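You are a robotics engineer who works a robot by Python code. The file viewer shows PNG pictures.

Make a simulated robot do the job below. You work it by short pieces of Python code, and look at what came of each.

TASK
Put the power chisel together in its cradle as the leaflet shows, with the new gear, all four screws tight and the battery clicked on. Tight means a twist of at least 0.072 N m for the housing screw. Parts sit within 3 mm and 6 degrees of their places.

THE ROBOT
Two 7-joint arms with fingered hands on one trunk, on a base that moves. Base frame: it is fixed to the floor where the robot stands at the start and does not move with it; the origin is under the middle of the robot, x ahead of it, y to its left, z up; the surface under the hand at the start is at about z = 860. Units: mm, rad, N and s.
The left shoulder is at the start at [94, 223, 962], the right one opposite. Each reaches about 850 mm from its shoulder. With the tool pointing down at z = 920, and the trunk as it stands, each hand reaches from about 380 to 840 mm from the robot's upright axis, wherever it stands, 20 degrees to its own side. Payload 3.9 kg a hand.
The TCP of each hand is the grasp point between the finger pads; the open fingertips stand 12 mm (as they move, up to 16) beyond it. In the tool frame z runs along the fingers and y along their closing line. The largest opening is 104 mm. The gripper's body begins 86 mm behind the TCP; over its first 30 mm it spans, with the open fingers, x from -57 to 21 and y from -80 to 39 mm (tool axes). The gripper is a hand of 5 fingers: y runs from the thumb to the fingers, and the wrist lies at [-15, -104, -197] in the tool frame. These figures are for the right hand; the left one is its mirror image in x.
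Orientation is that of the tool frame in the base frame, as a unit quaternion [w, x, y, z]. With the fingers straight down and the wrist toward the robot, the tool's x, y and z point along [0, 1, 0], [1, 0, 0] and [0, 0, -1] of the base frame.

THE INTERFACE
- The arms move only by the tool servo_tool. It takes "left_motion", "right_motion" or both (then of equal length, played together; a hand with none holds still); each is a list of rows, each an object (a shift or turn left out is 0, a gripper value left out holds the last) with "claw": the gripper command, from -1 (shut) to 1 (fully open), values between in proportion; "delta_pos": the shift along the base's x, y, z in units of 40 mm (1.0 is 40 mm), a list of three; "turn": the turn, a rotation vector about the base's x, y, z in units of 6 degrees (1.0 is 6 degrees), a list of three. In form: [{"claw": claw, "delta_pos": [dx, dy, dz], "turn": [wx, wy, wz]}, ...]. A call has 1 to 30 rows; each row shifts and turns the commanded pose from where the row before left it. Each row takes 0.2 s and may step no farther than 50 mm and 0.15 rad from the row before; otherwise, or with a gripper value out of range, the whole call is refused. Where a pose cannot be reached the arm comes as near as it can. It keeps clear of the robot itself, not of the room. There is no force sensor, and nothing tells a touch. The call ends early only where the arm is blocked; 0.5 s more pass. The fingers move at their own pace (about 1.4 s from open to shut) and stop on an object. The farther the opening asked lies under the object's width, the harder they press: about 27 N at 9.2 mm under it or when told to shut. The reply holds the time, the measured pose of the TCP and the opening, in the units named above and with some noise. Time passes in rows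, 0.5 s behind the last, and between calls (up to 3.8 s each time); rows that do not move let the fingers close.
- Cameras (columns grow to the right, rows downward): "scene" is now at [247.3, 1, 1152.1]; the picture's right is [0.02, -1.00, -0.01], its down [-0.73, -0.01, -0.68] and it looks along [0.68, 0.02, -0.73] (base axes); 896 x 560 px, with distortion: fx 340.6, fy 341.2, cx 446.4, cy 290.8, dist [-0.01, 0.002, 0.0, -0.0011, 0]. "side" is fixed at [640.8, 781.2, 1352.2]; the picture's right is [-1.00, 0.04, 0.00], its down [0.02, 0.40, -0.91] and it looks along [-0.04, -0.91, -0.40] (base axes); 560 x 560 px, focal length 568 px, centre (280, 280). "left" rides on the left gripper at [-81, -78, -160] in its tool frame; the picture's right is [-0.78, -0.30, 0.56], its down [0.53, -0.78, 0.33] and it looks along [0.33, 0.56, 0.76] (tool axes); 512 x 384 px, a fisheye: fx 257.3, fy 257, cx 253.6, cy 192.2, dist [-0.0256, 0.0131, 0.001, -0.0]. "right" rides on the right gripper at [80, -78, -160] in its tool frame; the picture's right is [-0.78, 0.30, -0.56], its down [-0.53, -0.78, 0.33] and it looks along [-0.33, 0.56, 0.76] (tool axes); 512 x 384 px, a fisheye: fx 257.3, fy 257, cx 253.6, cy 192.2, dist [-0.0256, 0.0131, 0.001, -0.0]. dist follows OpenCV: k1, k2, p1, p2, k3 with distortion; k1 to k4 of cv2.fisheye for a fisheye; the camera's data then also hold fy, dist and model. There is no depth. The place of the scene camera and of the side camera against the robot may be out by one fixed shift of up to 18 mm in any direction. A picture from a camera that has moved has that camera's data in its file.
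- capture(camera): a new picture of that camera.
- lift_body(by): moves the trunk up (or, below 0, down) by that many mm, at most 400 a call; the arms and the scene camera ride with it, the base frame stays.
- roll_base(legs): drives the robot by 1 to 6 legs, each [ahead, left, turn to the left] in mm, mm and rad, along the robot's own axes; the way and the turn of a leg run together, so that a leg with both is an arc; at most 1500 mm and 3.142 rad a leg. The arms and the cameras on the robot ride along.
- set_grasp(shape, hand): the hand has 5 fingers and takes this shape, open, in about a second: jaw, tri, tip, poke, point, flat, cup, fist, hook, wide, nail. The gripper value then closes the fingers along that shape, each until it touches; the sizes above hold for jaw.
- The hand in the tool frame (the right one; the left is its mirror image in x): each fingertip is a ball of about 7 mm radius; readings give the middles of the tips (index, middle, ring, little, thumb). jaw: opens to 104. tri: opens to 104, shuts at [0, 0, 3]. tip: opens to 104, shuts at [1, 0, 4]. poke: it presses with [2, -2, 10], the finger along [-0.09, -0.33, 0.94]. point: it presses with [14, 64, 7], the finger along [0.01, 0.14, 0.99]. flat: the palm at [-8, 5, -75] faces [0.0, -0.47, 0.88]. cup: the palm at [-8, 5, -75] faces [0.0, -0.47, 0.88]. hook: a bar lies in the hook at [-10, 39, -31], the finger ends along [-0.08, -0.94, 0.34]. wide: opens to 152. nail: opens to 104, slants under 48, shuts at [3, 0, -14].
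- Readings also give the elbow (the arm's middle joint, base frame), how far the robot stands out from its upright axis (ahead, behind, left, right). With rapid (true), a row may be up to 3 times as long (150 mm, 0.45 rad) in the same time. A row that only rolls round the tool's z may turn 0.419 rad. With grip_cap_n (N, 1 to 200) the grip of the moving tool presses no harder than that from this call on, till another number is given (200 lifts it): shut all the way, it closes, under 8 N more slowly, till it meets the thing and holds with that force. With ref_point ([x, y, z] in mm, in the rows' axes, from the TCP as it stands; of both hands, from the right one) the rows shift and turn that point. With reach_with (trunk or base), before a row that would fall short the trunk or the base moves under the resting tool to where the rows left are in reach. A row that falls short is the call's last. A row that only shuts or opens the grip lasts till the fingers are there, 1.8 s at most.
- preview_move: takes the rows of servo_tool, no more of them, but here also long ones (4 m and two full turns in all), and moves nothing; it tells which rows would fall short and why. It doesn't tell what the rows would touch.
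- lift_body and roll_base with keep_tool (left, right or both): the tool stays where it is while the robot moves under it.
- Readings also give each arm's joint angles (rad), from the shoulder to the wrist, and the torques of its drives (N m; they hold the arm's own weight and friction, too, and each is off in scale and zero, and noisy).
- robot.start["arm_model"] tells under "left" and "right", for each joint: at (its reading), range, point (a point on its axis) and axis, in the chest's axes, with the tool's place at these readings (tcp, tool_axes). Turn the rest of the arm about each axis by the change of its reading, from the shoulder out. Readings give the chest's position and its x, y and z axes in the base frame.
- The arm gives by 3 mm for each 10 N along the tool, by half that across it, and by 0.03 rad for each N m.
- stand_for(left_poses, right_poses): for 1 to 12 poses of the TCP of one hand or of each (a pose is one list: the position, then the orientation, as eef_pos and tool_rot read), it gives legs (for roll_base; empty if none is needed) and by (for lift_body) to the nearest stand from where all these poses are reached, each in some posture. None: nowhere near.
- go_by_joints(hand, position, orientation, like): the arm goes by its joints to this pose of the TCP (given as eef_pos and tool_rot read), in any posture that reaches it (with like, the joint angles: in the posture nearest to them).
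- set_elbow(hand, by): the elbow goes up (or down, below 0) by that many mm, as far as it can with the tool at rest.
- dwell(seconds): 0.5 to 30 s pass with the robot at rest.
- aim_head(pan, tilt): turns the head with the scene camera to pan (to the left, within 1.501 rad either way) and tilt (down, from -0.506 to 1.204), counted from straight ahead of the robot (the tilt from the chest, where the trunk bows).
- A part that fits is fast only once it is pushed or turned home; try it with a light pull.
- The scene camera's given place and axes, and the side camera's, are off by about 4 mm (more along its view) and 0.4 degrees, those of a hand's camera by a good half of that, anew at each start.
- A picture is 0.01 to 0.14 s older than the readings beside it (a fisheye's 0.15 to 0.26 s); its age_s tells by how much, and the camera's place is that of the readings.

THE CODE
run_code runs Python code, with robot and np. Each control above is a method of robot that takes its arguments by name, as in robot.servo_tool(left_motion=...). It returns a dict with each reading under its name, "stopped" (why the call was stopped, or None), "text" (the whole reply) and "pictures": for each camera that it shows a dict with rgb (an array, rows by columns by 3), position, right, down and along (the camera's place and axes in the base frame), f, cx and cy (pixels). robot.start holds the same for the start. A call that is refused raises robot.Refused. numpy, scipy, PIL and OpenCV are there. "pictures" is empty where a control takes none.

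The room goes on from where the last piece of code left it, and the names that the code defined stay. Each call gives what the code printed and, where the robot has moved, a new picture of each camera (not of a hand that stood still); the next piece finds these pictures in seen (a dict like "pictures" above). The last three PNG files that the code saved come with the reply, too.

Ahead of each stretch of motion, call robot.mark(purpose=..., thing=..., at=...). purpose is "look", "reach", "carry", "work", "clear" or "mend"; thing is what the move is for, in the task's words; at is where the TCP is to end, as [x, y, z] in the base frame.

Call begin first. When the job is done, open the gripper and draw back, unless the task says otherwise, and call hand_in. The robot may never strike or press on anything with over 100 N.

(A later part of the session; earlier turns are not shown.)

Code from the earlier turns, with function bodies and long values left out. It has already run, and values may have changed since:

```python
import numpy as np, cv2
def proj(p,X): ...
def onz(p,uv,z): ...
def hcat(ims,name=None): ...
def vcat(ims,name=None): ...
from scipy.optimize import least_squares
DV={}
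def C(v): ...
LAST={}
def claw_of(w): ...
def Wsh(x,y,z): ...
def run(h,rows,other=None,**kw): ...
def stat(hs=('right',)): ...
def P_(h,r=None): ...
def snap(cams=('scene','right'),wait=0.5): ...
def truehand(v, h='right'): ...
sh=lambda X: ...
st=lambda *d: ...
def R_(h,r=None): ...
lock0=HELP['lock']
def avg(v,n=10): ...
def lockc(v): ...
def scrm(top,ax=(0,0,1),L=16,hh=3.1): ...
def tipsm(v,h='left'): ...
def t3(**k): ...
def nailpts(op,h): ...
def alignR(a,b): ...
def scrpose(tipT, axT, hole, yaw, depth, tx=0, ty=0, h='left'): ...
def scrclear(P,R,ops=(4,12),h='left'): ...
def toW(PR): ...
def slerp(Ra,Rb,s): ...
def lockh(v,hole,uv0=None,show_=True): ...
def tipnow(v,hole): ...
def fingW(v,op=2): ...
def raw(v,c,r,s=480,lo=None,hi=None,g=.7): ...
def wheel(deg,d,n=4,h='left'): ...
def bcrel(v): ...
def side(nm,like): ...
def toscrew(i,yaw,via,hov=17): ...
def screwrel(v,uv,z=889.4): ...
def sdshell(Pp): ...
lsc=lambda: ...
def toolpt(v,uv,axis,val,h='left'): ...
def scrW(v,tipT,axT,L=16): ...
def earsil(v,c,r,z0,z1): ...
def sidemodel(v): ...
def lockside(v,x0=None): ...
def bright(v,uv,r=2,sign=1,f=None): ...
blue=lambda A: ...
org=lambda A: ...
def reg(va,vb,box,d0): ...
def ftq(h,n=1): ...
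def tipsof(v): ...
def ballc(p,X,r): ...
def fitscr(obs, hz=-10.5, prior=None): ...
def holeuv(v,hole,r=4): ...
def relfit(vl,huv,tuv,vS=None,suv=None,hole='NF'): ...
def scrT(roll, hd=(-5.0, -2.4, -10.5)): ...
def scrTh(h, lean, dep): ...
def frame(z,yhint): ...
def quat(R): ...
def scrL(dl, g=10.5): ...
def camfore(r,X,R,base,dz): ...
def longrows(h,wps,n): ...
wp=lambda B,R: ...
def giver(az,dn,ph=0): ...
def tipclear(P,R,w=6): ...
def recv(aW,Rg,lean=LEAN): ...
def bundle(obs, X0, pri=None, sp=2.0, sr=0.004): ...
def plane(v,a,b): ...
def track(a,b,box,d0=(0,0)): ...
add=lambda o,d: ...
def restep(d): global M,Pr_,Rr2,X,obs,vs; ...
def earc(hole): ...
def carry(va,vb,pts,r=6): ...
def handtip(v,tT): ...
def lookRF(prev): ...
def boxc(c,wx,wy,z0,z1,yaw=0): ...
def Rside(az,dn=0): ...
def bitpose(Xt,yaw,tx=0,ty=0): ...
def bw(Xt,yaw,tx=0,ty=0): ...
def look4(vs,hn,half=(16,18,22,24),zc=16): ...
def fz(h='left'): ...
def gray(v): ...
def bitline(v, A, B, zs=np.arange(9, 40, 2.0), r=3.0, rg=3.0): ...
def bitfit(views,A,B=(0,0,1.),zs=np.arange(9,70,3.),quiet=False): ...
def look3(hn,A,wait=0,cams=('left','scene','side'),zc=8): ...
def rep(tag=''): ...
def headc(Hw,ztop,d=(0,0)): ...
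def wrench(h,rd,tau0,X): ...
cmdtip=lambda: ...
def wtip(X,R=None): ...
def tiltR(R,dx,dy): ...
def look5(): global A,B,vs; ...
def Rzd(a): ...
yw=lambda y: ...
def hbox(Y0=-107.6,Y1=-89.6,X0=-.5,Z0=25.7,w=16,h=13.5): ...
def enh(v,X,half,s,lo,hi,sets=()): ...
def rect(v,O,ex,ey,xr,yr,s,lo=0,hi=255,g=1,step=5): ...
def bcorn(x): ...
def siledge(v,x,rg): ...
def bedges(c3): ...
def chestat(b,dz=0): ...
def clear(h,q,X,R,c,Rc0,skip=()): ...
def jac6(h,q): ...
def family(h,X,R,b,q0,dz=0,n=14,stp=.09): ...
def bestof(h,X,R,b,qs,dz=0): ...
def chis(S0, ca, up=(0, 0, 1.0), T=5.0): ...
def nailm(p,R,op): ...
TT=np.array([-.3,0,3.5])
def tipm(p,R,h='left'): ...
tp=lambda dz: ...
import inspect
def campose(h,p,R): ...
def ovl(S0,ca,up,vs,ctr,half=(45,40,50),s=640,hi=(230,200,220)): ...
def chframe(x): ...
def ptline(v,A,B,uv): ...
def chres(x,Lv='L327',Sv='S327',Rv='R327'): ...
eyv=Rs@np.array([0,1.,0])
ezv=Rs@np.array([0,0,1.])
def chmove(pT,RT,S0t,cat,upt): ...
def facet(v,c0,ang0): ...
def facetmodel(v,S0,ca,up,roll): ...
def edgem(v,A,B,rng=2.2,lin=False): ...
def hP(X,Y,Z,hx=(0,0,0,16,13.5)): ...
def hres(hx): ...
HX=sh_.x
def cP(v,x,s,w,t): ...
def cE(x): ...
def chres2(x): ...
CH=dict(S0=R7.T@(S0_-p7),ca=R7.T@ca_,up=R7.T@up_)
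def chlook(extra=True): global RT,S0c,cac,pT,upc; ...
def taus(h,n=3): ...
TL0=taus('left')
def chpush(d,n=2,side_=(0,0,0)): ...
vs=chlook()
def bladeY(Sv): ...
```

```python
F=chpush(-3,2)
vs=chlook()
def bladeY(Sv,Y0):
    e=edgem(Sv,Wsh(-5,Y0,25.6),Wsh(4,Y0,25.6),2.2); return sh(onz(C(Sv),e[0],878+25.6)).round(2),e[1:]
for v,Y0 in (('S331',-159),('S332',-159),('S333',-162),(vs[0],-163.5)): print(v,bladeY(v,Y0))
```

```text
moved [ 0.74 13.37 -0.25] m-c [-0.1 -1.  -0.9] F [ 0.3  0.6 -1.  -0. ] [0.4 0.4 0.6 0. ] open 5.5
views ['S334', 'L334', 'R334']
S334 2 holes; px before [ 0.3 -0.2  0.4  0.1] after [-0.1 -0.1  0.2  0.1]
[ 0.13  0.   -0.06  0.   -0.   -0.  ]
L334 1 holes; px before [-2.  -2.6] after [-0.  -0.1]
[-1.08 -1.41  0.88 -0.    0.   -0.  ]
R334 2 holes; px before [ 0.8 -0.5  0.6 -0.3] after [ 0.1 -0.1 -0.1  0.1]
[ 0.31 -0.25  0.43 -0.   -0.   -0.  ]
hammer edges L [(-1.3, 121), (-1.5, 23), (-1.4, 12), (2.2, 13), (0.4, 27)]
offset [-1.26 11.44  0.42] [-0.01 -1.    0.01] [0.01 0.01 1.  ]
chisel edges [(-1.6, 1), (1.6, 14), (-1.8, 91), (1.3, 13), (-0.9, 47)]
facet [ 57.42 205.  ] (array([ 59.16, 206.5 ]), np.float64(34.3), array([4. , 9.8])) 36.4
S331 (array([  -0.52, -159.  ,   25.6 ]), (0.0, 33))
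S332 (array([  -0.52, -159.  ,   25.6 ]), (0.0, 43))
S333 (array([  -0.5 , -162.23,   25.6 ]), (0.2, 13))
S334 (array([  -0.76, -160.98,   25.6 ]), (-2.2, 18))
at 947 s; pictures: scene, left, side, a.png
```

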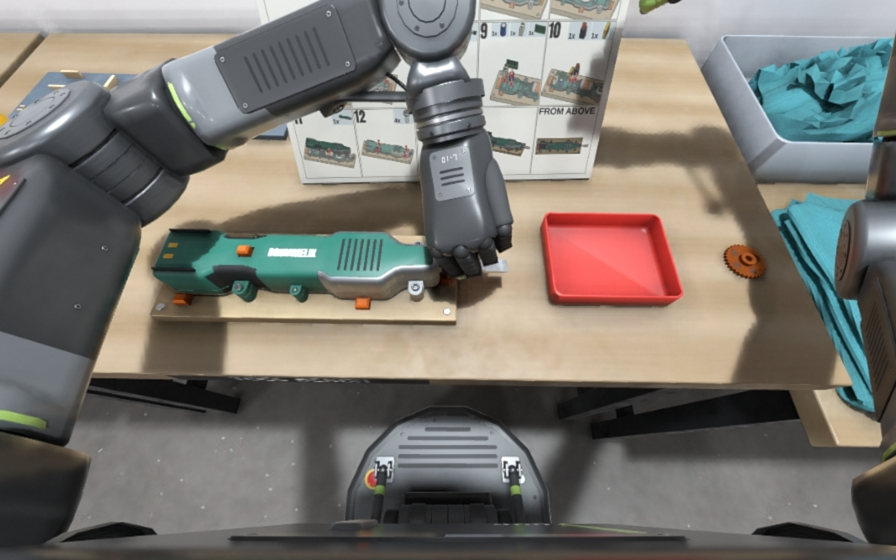

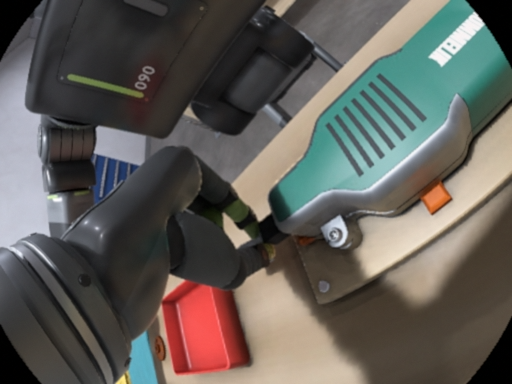

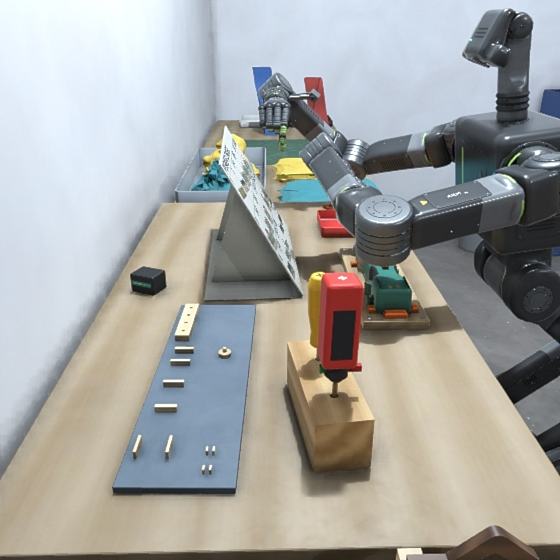

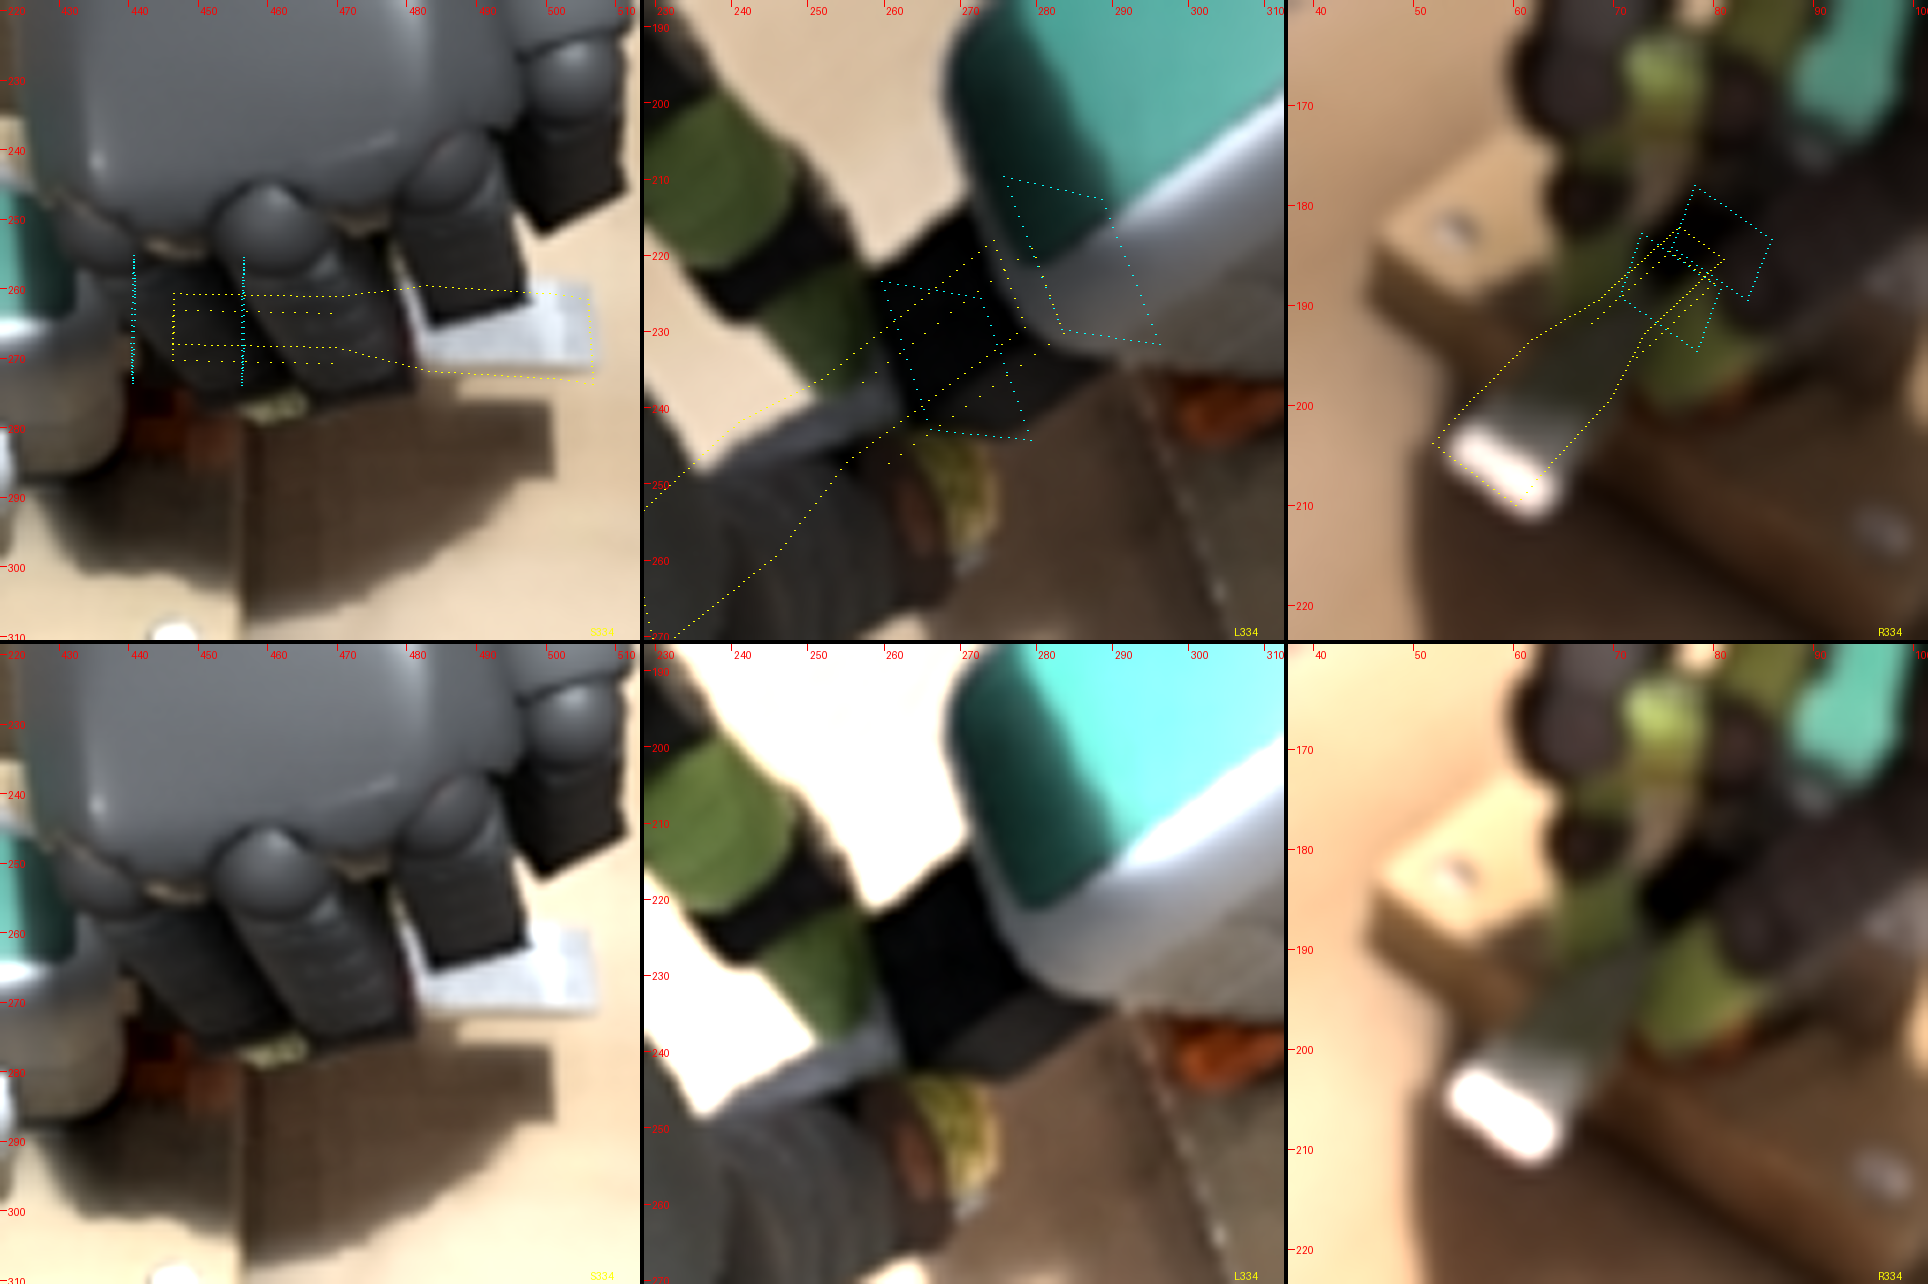

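```python
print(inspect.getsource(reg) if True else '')
im=enh('L329',Wsh(0,-50,35),75,900,5,230); im.save('/tmp/a.png')
```

```text
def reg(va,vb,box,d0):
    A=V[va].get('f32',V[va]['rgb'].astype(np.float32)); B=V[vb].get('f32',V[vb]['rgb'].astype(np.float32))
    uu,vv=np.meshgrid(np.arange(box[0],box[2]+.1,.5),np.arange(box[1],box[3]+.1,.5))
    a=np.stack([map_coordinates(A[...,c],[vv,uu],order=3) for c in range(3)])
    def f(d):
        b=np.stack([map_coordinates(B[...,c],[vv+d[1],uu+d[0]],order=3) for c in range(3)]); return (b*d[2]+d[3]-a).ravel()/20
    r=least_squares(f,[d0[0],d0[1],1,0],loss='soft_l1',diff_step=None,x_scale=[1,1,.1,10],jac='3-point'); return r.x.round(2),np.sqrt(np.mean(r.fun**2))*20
at 947 s; pictures: a.png
```

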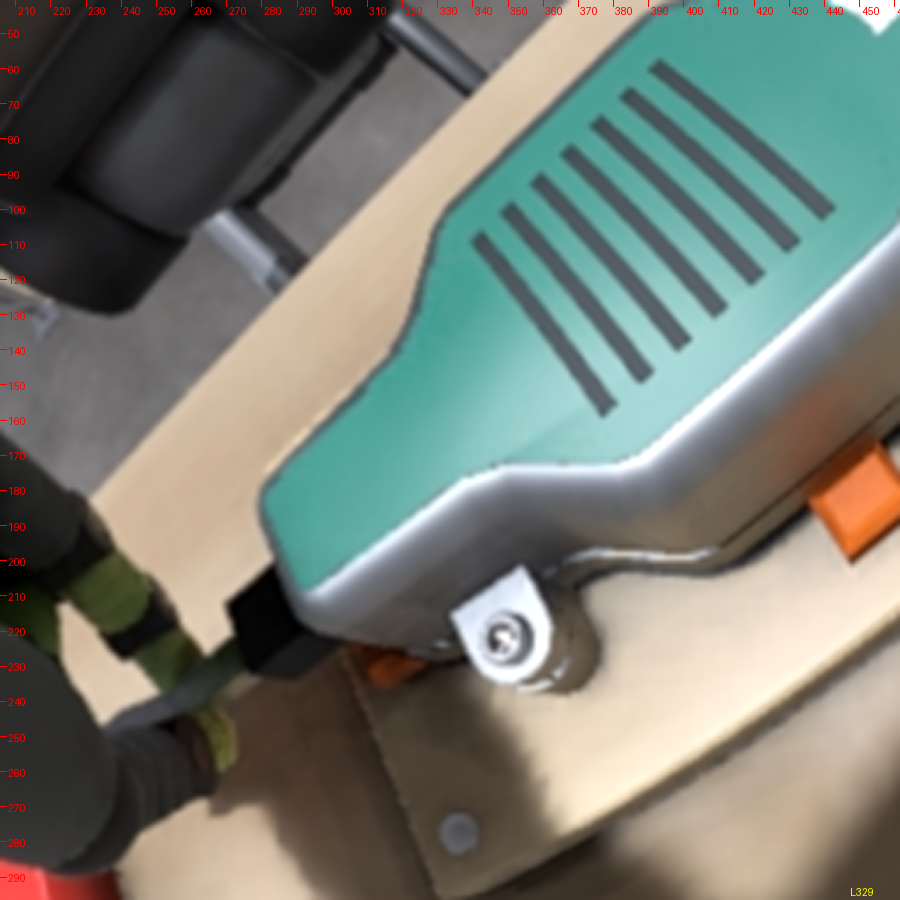

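```python
FP=[onz(C('L329'),uv,z) for uv,z in (((341.5,108.5),925.3),((377.5,156),925.3),((392,59.5),925.3),((440,100.5),925.3),((335.5,277),878.6),((447.5,198),887),((367,84),925.3))]
def carryL(va,vb,pts,r=6):
    DV.pop(vb,None)
    for it in range(2):
        ex=[]
        for Xp in pts:
            ua=proj(C(va),Xp); ub=proj(C(vb),Xp); d,e=reg(va,vb,(ua[0]-r,ua[1]-r,ua[0]+r,ua[1]+r),ub-ua); ex.append((Xp,ua+d[:2]))
        import io,contextlib
        b=io.StringIO()
        with contextlib.redirect_stdout(b): lock0(vb,names=(),extra=ex,sig=.2,pt=2.)
    print(b.getvalue().split('after')[-1].strip())
def hface(v,Ys=np.arange(-5,4.1,1.)):
    out=[]
    for a,b in (((-.2,0,1),(.75,0,1)),((1,0,.2),(1,0,-.8))):
        best=None
        for dY in Ys:
            h2=HX+[0,dY,0,0,0]; e=edgem(v,hP(*a,h2),hP(*b,h2),.8)
            if abs(e[1])<.75 and (best is None or e[2]>best[0][2]): best=(e,dY,h2)
        if best is None: out.append(None); continue
        e,dY,h2=best; f_=lambda d:ptline(v,hP(*a,HX+[0,d,0,0,0]),hP(*b,HX+[0,d,0,0,0]),e[0]); d0,d1=f_(0),f_(1); out.append((round(-107.64+d0/(d0-d1),2),e[2]))
    return out
for k in (329,330,331,332,333,334):
    v='L%d'%k
    if k!=329: carryL('L329',v,FP)
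    p_,R2=truehand(v,'left'); print(v,'hand',sh(p_).round(2),'S0',sh(p_+R2@CH['S0']).round(2),'face',hface(v),'side',[edgem(v,hP(*a,HX),hP(*b,HX))[1] for a,b in (((-1,4,1),(-1,8,1)),((1,4,-1),(1,10,-1)),((1,4,1),(1,9,1)))])
for v,Y0 in (('S329',-176.5),('S330',-173),('S331',-159),('S332',-159),('S333',-162),('S334',-165.5)): print(v,bladeY(v,Y0))
```

```text
L329 hand [  -2.86 -132.73   29.84] S0 [  -0.69 -108.61   25.84] face [(np.float64(-107.73), 26), (np.float64(-107.76), 19)] side [0.1, 0.0, 0.1]
[ 0.1 -0.  -0.   0.   0.   0.  -0.  -0.   0.1  0.1 -0.1  0.  -0.  -0.1]
L330 hand [  -2.85 -128.68   30.7 ] S0 [  -0.69 -104.57   26.68] face [(np.float64(-107.55), 25), (np.float64(-107.64), 28)] side [0.3, 0.2, 0.3]
[ 0.2 -0.1 -0.1  0.2  0.1 -0.2 -0.2 -0.1  0.3  0.1 -0.4  0.3  0.1 -0.2]
L331 hand [  -3.44 -113.79   30.12] S0 [ -1.2  -89.67  26.12] face [(np.float64(-107.05), 28), (np.float64(-105.63), 20)] side [-0.5, -0.6, -0.3]
[ 0.6 -4.3 -9.9  1.9 -7.  -1.9 14.9 13.8  1.8 -0.6  1.3 -8.4 -3.  -3.4]
L332 hand [   0.89 -111.9    37.39] S0 [  3.87 -88.01  32.6 ] face [(np.float64(-108.86), 1), (np.float64(-108.96), 17)] side [-2.2, -1.9, 0.8]
[ 0.1 -0.2  0.   0.1  0.1 -0.2 -0.2  0.1  0.3  0.2 -0.4  0.1  0.2 -0.1]
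L333 hand [  -3.38 -116.73   30.62] S0 [ -1.15 -92.61  26.67] face [(np.float64(-108.05), 30), (np.float64(-106.82), 25)] side [-0.4, -0.7, -0.6]
[ 0.1  0.1 -0.   0.2 -0.  -0.1 -0.1 -0.1 -0.  -0.2 -0.1  0.1  0.  -0.1]
L334 hand [  -3.93 -120.15   30.47] S0 [ -1.64 -96.04  26.47] face [(np.float64(-109.62), 27), (np.float64(-108.23), 28)] side [-0.9, -1.1, -1.0]
S329 (array([  -0.46, -177.07,   25.6 ]), (0.5, 22))
S330 (array([  -0.52, -173.  ,   25.6 ]), (0.0, 25))
S331 (array([  -0.52, -159.  ,   25.6 ]), (0.0, 33))
S332 (array([  -0.52, -159.  ,   25.6 ]), (0.0, 43))
S333 (array([  -0.5 , -162.23,   25.6 ]), (0.2, 13))
S334 (array([  -0.48, -165.96,   25.6 ]), (0.4, 14))
at 947 s; pictures: none, as the robot has not moved
```

```python
F=chpush(5.5,2,(.6,0,0))
c28=claw_of(28.)
run('left',[{'claw':c28}]); print(LAST['left_opening'])
run('left',[st(*(-eyv*8+[0,0,-.3])) for i in range(3)]); stat(['left'])
vs=snap(['scene','left','right'],0)
for v in vs: avg(v,10)
lockc(vs[0]); lockc(vs[2]); carryL('L329',vs[1],FP)
p_,R2=truehand(vs[1],'left'); print('hand',sh(p_).round(2),'pinch',sh(p_+R2@TT).round(2),'face',hface(vs[1]),bladeY(vs[0],-161))
S0c=Wsh(-.6,-92.5,26.2)
sets=[((255,255,0),chis(S0c,-eyv,ezv,5.3)),((0,255,255),hbox(Z0=26.4,w=16.4))]
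Sv,Lv,Rv=vs
a=hcat([enh(Sv,S0c-eyv*35,52,640,5,230,sets),enh(Lv,S0c-eyv*30,40,640,5,220,sets),enh(Rv,S0c-eyv*35,52,640,5,220,sets)])
b=hcat([enh(Sv,S0c-eyv*35,52,640,5,200),enh(Lv,S0c-eyv*30,40,640,5,180),enh(Rv,S0c-eyv*35,52,640,5,150)])
vcat([a,b]).save('/tmp/a.png')
```

```text
moved [ 0.99 18.33  0.35] m-c [-0.4 -1.5 -0.3] F [ 0.2 -0.2  0.3 -0. ] [0.4 0.4 0.6 0. ] open 5.3
30.5
left t 950.6 [ 397.29 -459.22  908.46] ypr [179.7   -2.39  15.37] open 30.5 q [ 1.53  0.25 -1.31  1.67  2.15 -1.66 -1.73] m-c [-1.4  -2.24  0.53]
views ['S335', 'L335', 'R335']
S335 2 holes; px before [ 0.3 -0.2  0.4 -0.1] after [-0.1 -0.   0.2  0. ]
[ 0.13 -0.04 -0.06 -0.   -0.   -0.  ]
R335 1 holes; px before [ 0.5 -0.4] after [ 0. -0.]
[ 0.3  -0.3   0.24 -0.   -0.   -0.  ]
[-1.4  2.1 -1.5 -8.2 -0.2 -0.2  2.   3.6  1.4  1.   1.   2.  -0.9  1. ]
hand [  -3.84 -136.83   30.34] pinch [  -3.82 -137.55   26.9 ] face [(np.float64(-106.39), 31), (np.float64(-105.26), 19)] (array([  -0.63, -159.74,   25.6 ]), (-1.1, 84))
at 951 s; pictures: scene, left, side, a.png
```

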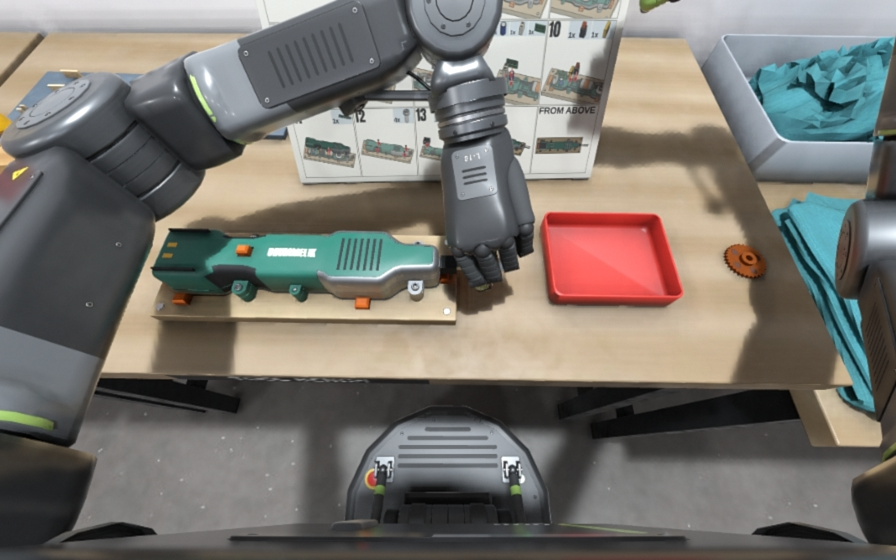

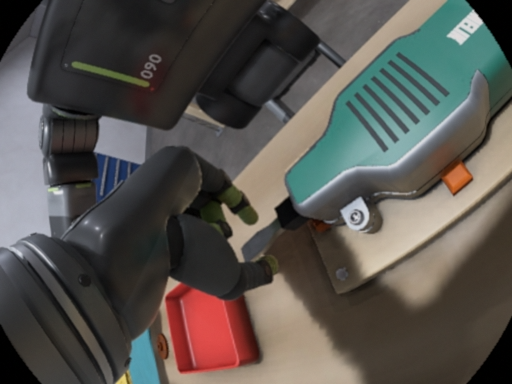

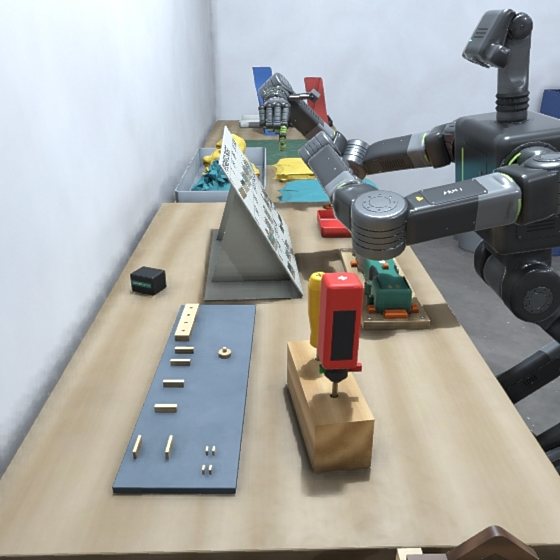

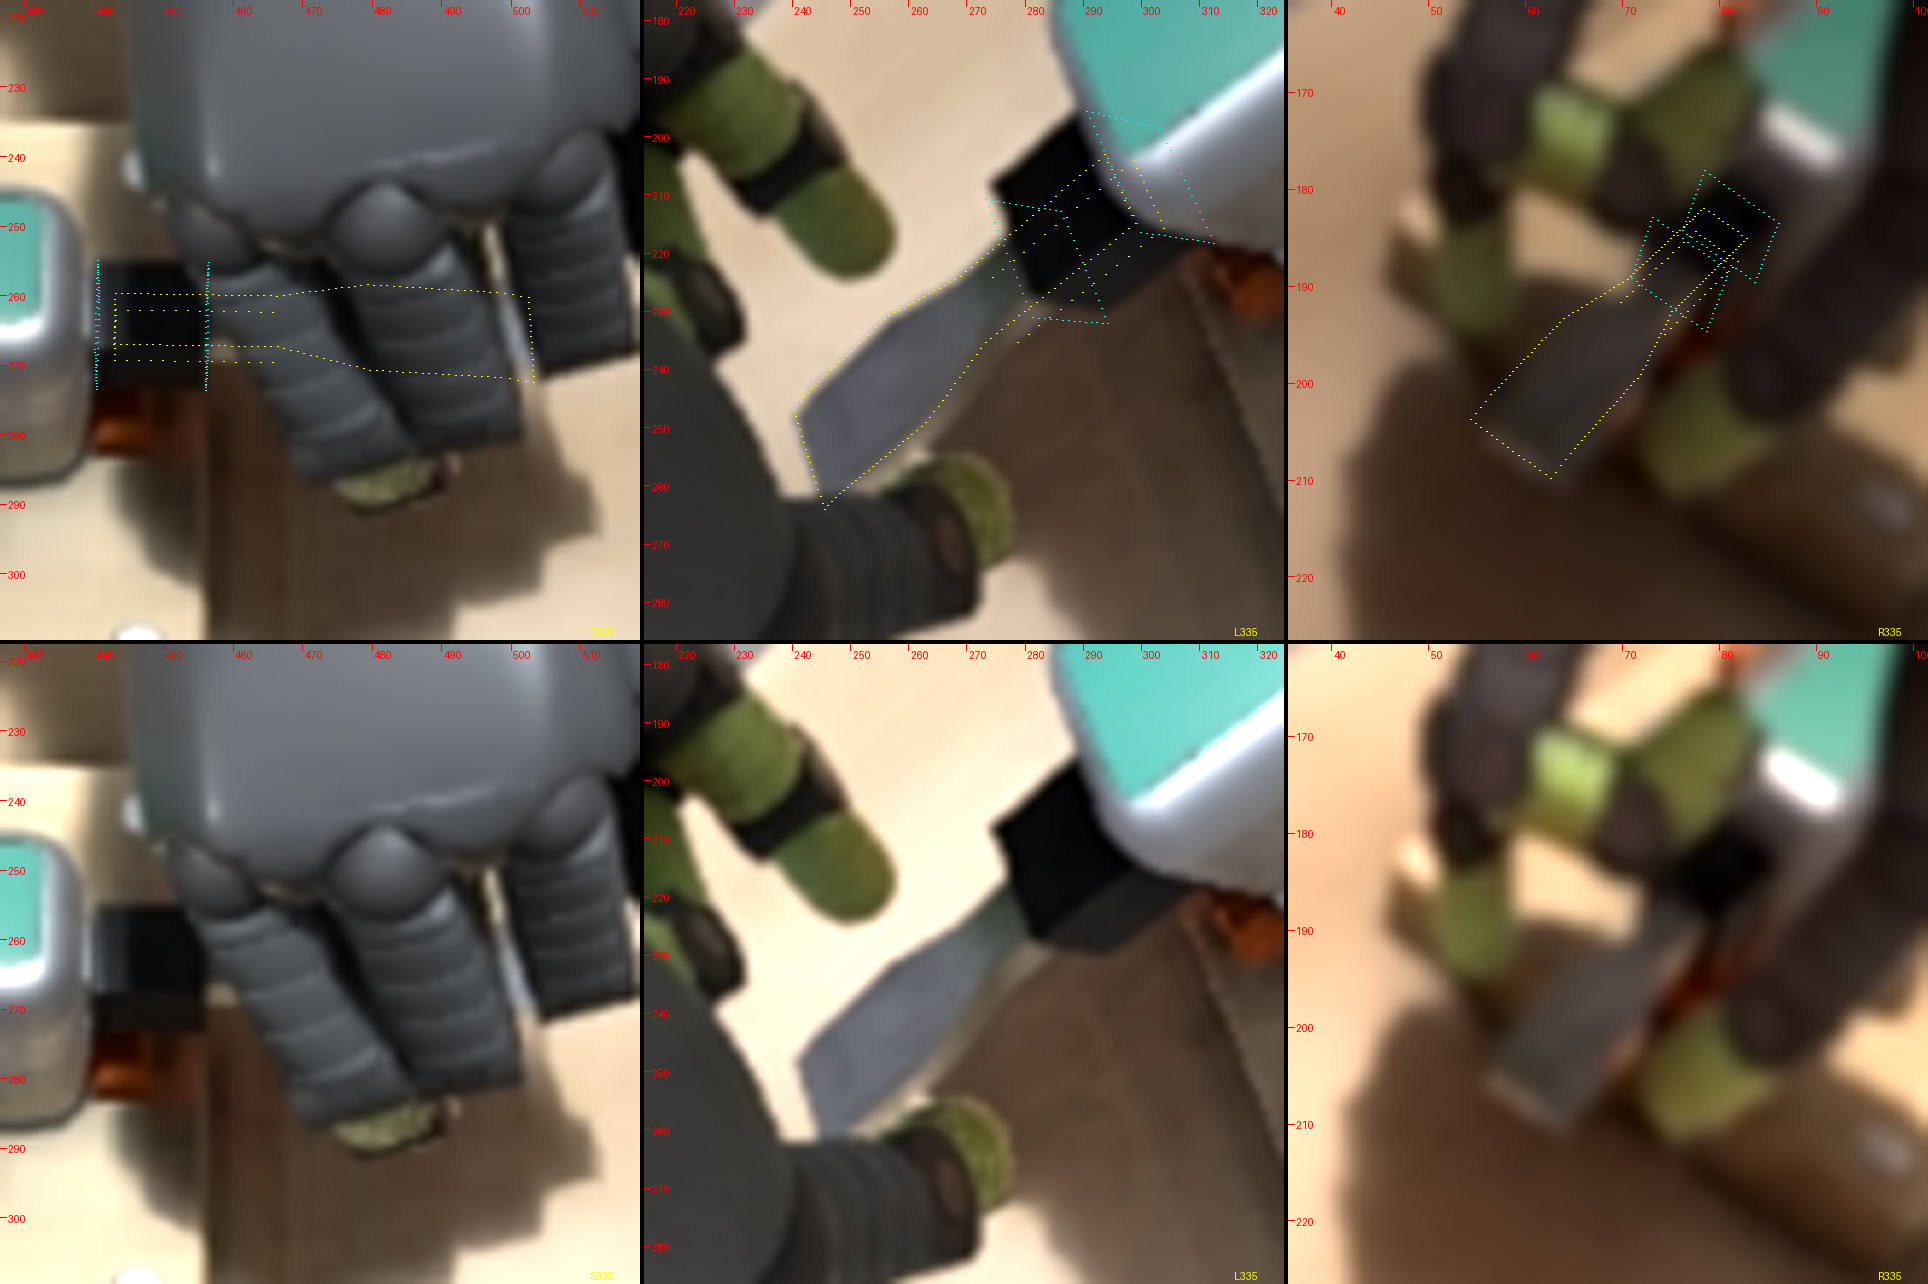

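```python
def carryL(va,vb,pts,r=6):
    import io,contextlib
    DV.pop(vb,None); best=None
    for it in range(3):
        ex=[]; es=[]
        for Xp in pts:
            ua=proj(C(va),Xp); ub=proj(C(vb),Xp); cand=[reg(va,vb,(ua[0]-r,ua[1]-r,ua[0]+r,ua[1]+r),ub-ua+np.array(o)) for o in (((0,0),(2,0),(-2,0),(0,2),(0,-2)) if it==0 else ((0,0),))]
            d,e=min(cand,key=lambda c:c[1]+50*abs(c[0][2]-1)); ex.append((Xp,ua+d[:2])); es.append(ua+d[:2]-ub)
        es=np.array(es); ok=np.linalg.norm(es-np.median(es,0),axis=1)<(2.5 if it==0 else 1.)
        b=io.StringIO()
        with contextlib.redirect_stdout(b): lock0(vb,names=(),extra=[x for x,k in zip(ex,ok) if k],sig=.2,pt=2.)
    print(vb,ok.sum(),b.getvalue().split('after')[-1].strip())
carryL('L329','L335',FP); carryL('L329','L332',FP)
for v in ('L332','L335'):
    p_,R2=truehand(v,'left'); print('hand',sh(p_).round(2),'pinch',sh(p_+R2@TT).round(2),'face',hface(v),'side',[edgem(v,hP(*a,HX),hP(*b,HX))[1] for a,b in (((-1,4,1),(-1,8,1)),((1,4,-1),(1,10,-1)),((1,4,1),(1,9,1)))])
print(sh(t3(L335=(240.3,248.3),R335=(56,205.3))[0] if isinstance(t3(L335=(240.3,248.3),R335=(56,205.3)),tuple) else t3(L335=(240.3,248.3),R335=(56,205.3))))
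def chfit(Lv,Rv,x0,extra=None):
    W,T,Wb,Lc,zt=9.,5.3,16.5,68.2,-.8
    def Pm(x,s,w,t):
        S0,ca,sd,up=chframe(np.r_[x[:3],x[3:6]]); return Wsh(*(S0+ca*s+sd*w+up*t))
    E=[(Lv,(45,-Wb/2,1.2),(62,-Wb/2,.2)),(Lv,(29,-5,2.5),(39,-7.4,1.6)),(Lv,(Lc,-6,zt),(Lc,1,zt)),(Lv,(20,-W/2,T/2),(26,-W/2,T/2)),(Lv,(19,W/2,-T/2),(25,W/2,-T/2)),(Lv,(45,Wb/2,1.2),(58,Wb/2,.4)),
       (Rv,(45,-Wb/2,1.2),(62,-Wb/2,.2)),(Rv,(48,Wb/2,-1),(64,Wb/2,-1)),(Rv,(Lc,-6,zt),(Lc,6,zt))]
    x=np.array(x0,float)
    for it in range(3):
        ob=[edgem(v,Pm(x,*a),Pm(x,*b),1.8 if it==0 else 1.1) for v,a,b in E]
        def f_(x):
            r=[ptline(v,Pm(x,*a),Pm(x,*b),o[0])/(.4 if v[0]=='L' else .6) for (v,a,b),o in zip(E,ob)]
            m=sh(Pm(x,15,0,0)); return np.r_[r,(m[0]+.5)/.6,(m[2]-26.2)/.6,x[5]/2]
        s=least_squares(f_,x,loss='soft_l1'); x=s.x
    print([o[1:] for o in ob]); print(x.round(2),s.fun.round(1)); 
    return x,Pm
xf,Pm=chfit('L335','R335',[-.6,-92.5,26.7,1,2.5,0]); print('s45',sh(Pm(xf,45,0,-.3)),'tip',sh(Pm(xf,68.2,0,-.8)))
S0c=Pm(xf,0,0,0); cac=Pm(xf,1,0,0)-S0c; upc=Pm(xf,0,0,1)-S0c
sets=[((255,255,0),chis(S0c,cac,upc,5.3)),((0,255,255),hbox(Z0=26.4,w=16.4))]
hcat([enh('L335',S0c-eyv*35,36,800,5,200,sets),enh('R335',S0c-eyv*35,45,800,5,130,sets)]).save('/tmp/a.png')
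```

```text
L335 7 [-0.1 -0.  -0.1  0.   0.1  0.1  0.   0.2 -0.   0.1  0.2 -0.3 -0.  -0.1]
L332 7 [ 0.1 -0.1 -0.1  0.2  0.1 -0.1 -0.2 -0.   0.3 -0.  -0.3  0.2  0.1 -0.2]
hand [  -3.62 -111.71   30.64] pinch [  -3.75 -112.37   27.19] face [(np.float64(-107.25), 24), (np.float64(-105.04), 17)] side [-1.0, -1.1, -1.0]
hand [  -1.89 -137.58   29.82] pinch [  -2.02 -138.21   26.37] face [(np.float64(-107.23), 51), (np.float64(-108.19), 20)] side [1.0, 0.8, 0.9]
[  -5.31 -161.05   24.  ]
[(-0.3, 91), (-0.1, 91), (0.0, 79), (0.1, 99), (-0.3, 25), (0.2, 30), (0.5, 9), (-0.2, 17), (-0.1, 19)]
[  0.15 -93.83  26.44   1.26   2.29  -1.15] [-0.6 -0.2  0.   0.2 -0.8  0.6  0.9 -0.3 -0.1  1.7 -0.6 -0.6]
s45 [   1.18 -138.77   24.36] tip [   1.72 -161.93   22.94]
at 951 s; pictures: a.png
```

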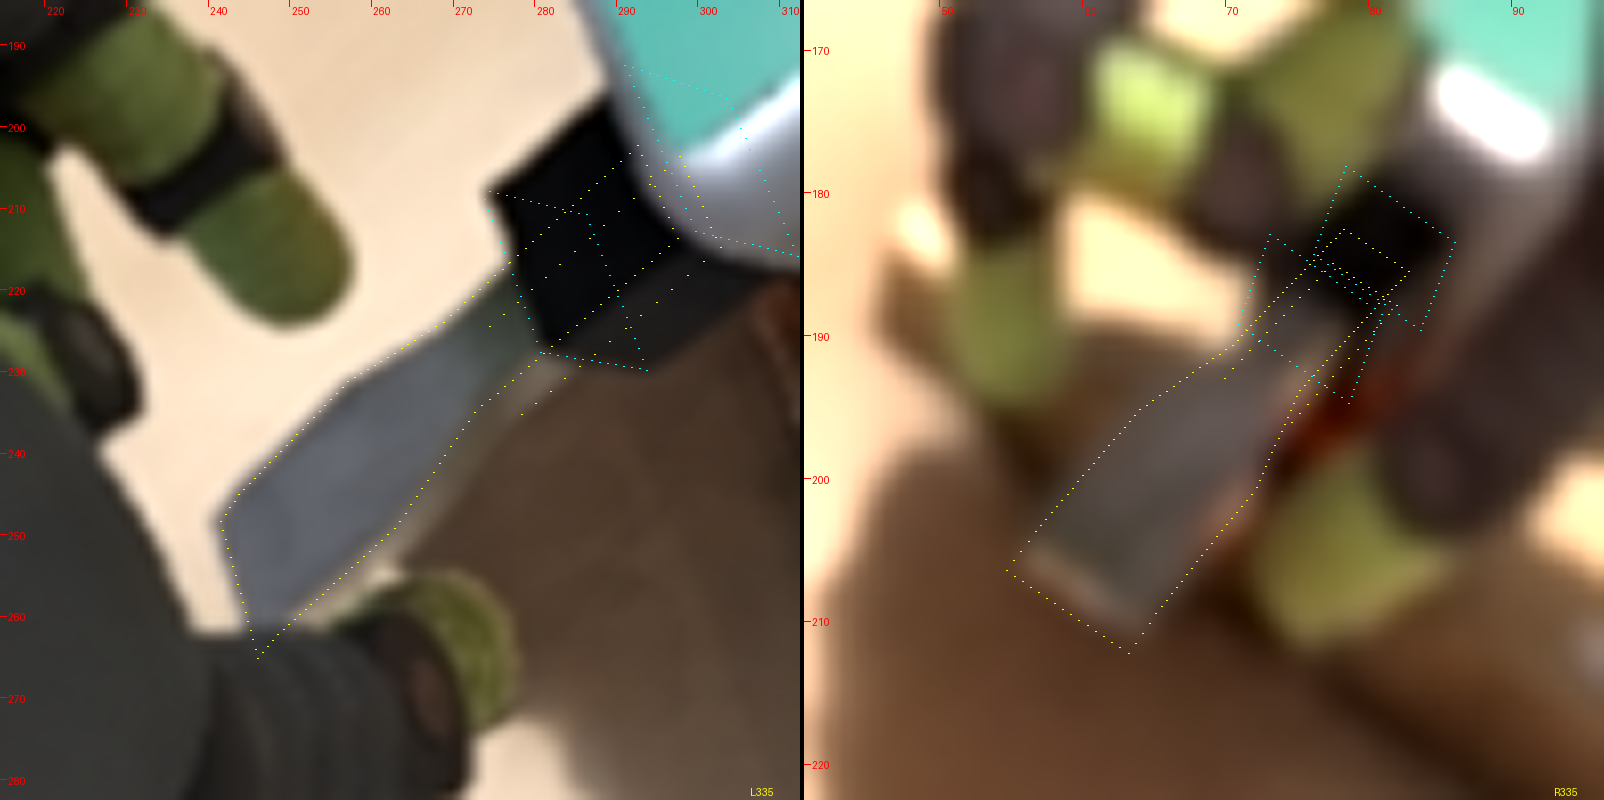

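```python
run('left',[st(*(-eyv*1.5+[0,0,-1.8])),{'claw':-1.0}]); stat(['left'])
vs=snap(['scene','left','right'],0)
for v in vs: avg(v,8)
lockc(vs[0]); lockc(vs[2]); carryL('L329',vs[1],FP)
p_,R2=truehand(vs[1],'left'); print('hand',sh(p_).round(2),'pinch',sh(p_+R2@TT).round(2),'face',hface(vs[1]))
Sv,Lv,Rv=vs
hcat([enh(Sv,S0c-eyv*35,52,640,5,230),enh(Lv,S0c-eyv*30,40,640,5,200,sets),enh(Rv,S0c-eyv*35,52,640,5,150,sets)]).save('/tmp/a.png')
print(wrench('left',LAST,TL0,P_('left')+R_('left')@TT)[0].round(1))
```

```text
left t 952.4 [ 398.87 -460.29  905.1 ] ypr [179.75  -2.36  15.45] open 12.9 q [ 1.52  0.24 -1.31  1.67  2.14 -1.65 -1.73] m-c [ 0.21 -1.81 -1.03]
views ['S336', 'L336', 'R336']
S336 3 holes; px before [ 0.3 -0.1  0.3 -0.1  0.5 -0.1] after [-0.1  0.   0.  -0.   0.2 -0. ]
[ 0.14 -0.03 -0.1  -0.   -0.   -0.  ]
R336 1 holes; px before [ 0.7 -0.4] after [ 0. -0.]
[ 0.44 -0.27  0.34 -0.   -0.   -0.  ]
L336 7 [-0.2 -0.  -0.3 -0.1  0.1  0.2  0.1  0.3  0.   0.1  0.3 -0.4 -0.  -0. ]
hand [  -1.78 -141.24   27.63] pinch [  -1.91 -141.88   24.18] face [(np.float64(-107.13), 32), (np.float64(-107.28), 19)]
[-0.3 -0.  -0.3  0. ]
at 952 s; pictures: scene, left, side, a.png
```

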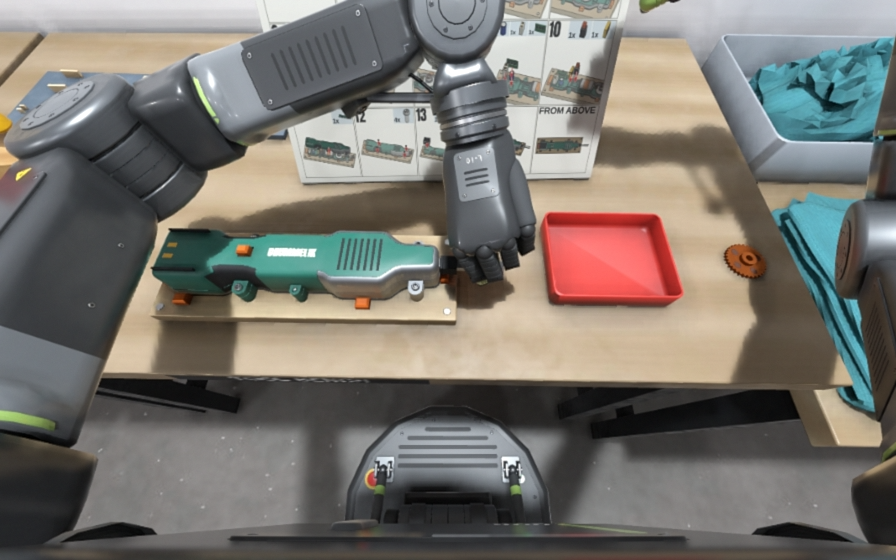

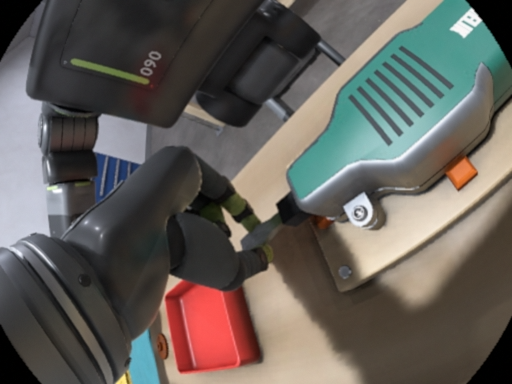

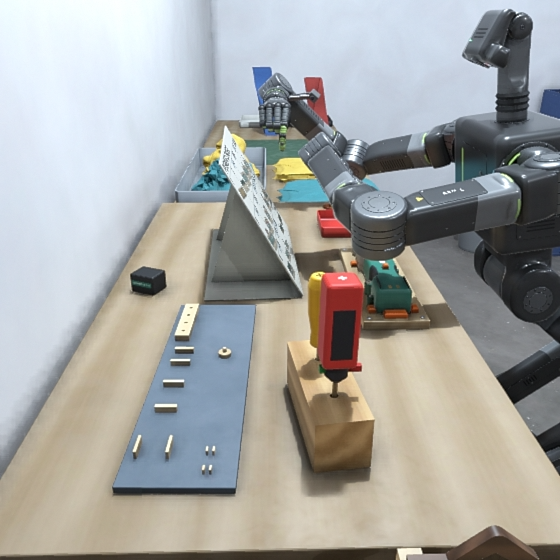

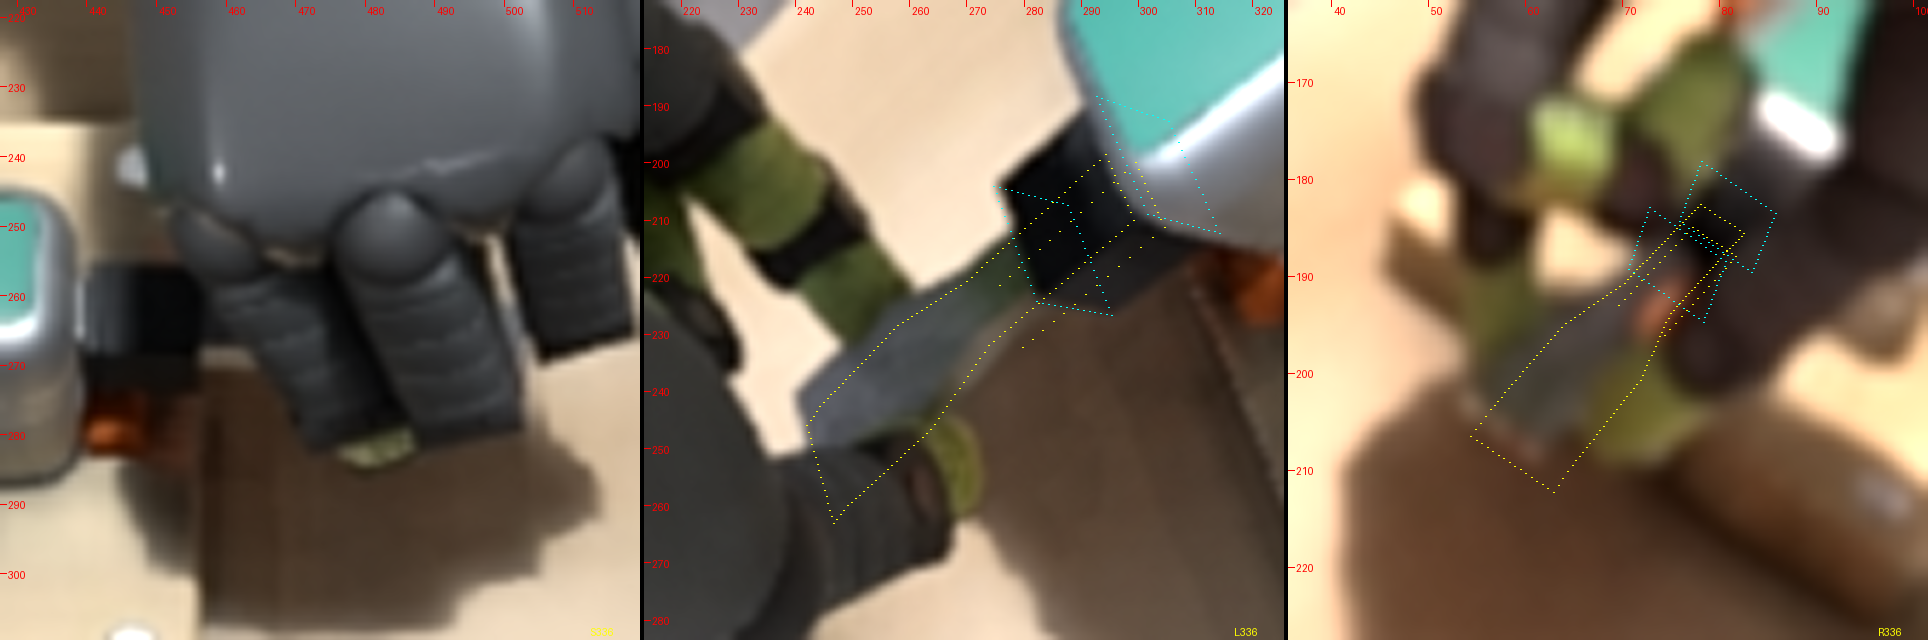

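```python
TL0=taus('left'); p_start=P_('left').copy(); log=[]
for i,d in enumerate((3.5,2,2,2,2,2,2,2)):
    F=chpush(d,2 if i==0 else 1,(.6,0,1.2) if i==0 else (0,0,0))
    log.append(F)
    if F[1]<-14 or np.hypot(F[0],F[2])>7 or LAST['left_opening']<9: break
def chsee():
    vs=snap(['scene','left','right'],0)
    for v in vs: avg(v,8)
    lockc(vs[0]); lockc(vs[2]); carryL('L329',vs[1],FP)
    p_,R2=truehand(vs[1],'left'); print('hand',sh(p_).round(2),'pinch',sh(p_+R2@TT).round(2),'face',hface(vs[1]))
    Sv,Lv,Rv=vs; ss=[((255,255,0),chis(Wsh(-.6,-90.7,26.2),-eyv,ezv,5.3)),((0,255,255),hbox(Z0=26.4,w=16.4))]
    c=Wsh(0,-125,26)
    vcat([hcat([enh(Sv,c,52,640,5,230,ss),enh(Lv,c,40,640,5,200,ss),enh(Rv,c,52,640,5,150,ss)]),hcat([enh(Sv,c,52,640,5,230),enh(Lv,c,40,640,5,170),enh(Rv,c,52,640,5,150)])]).save('/tmp/a.png'); return vs
vs=chsee()
```

```text
moved [-0.57  4.25 -1.99] m-c [-1.  -1.1 -4.2] F [ 0.4 -1.9 -4.2 -0. ] [0.4 0.4 0.5 0. ] open 12.5
moved [-0.68  6.76  0.47] m-c [-1.1 -0.5 -1.8] F [-0.1  0.6 -5.7  0. ] [0.4 0.4 0.5 0. ] open 9.3
moved [0.   7.1  1.52] m-c [-0.4 -2.2 -0.7] F [-0.6 -0.5 -5.8 -0.1] [0.4 0.4 0.5 0. ] open 5.9
views ['S337', 'L337', 'R337']
S337 2 holes; px before [ 0.3 -0.1  0.3 -0. ] after [-0.  -0.   0.1  0. ]
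[ 0.09 -0.01 -0.04 -0.   -0.   -0.  ]
R337 2 holes; px before [ 0.7 -0.4  0.4 -0.4] after [ 0.1 -0.  -0.1  0. ]
[ 0.18 -0.27  0.41 -0.   -0.   -0.  ]
L337 5 [ 0.4  0.2  0.1  0.3 -0.1 -0.3 -0.3 -0.1  0.  -0.1]
hand [  -1.31 -133.27   21.5 ] pinch [  -1.44 -133.89   18.05] face [(np.float64(-110.42), 18), (np.float64(-108.07), 58)]
at 956 s; pictures: scene, left, side, a.png
```

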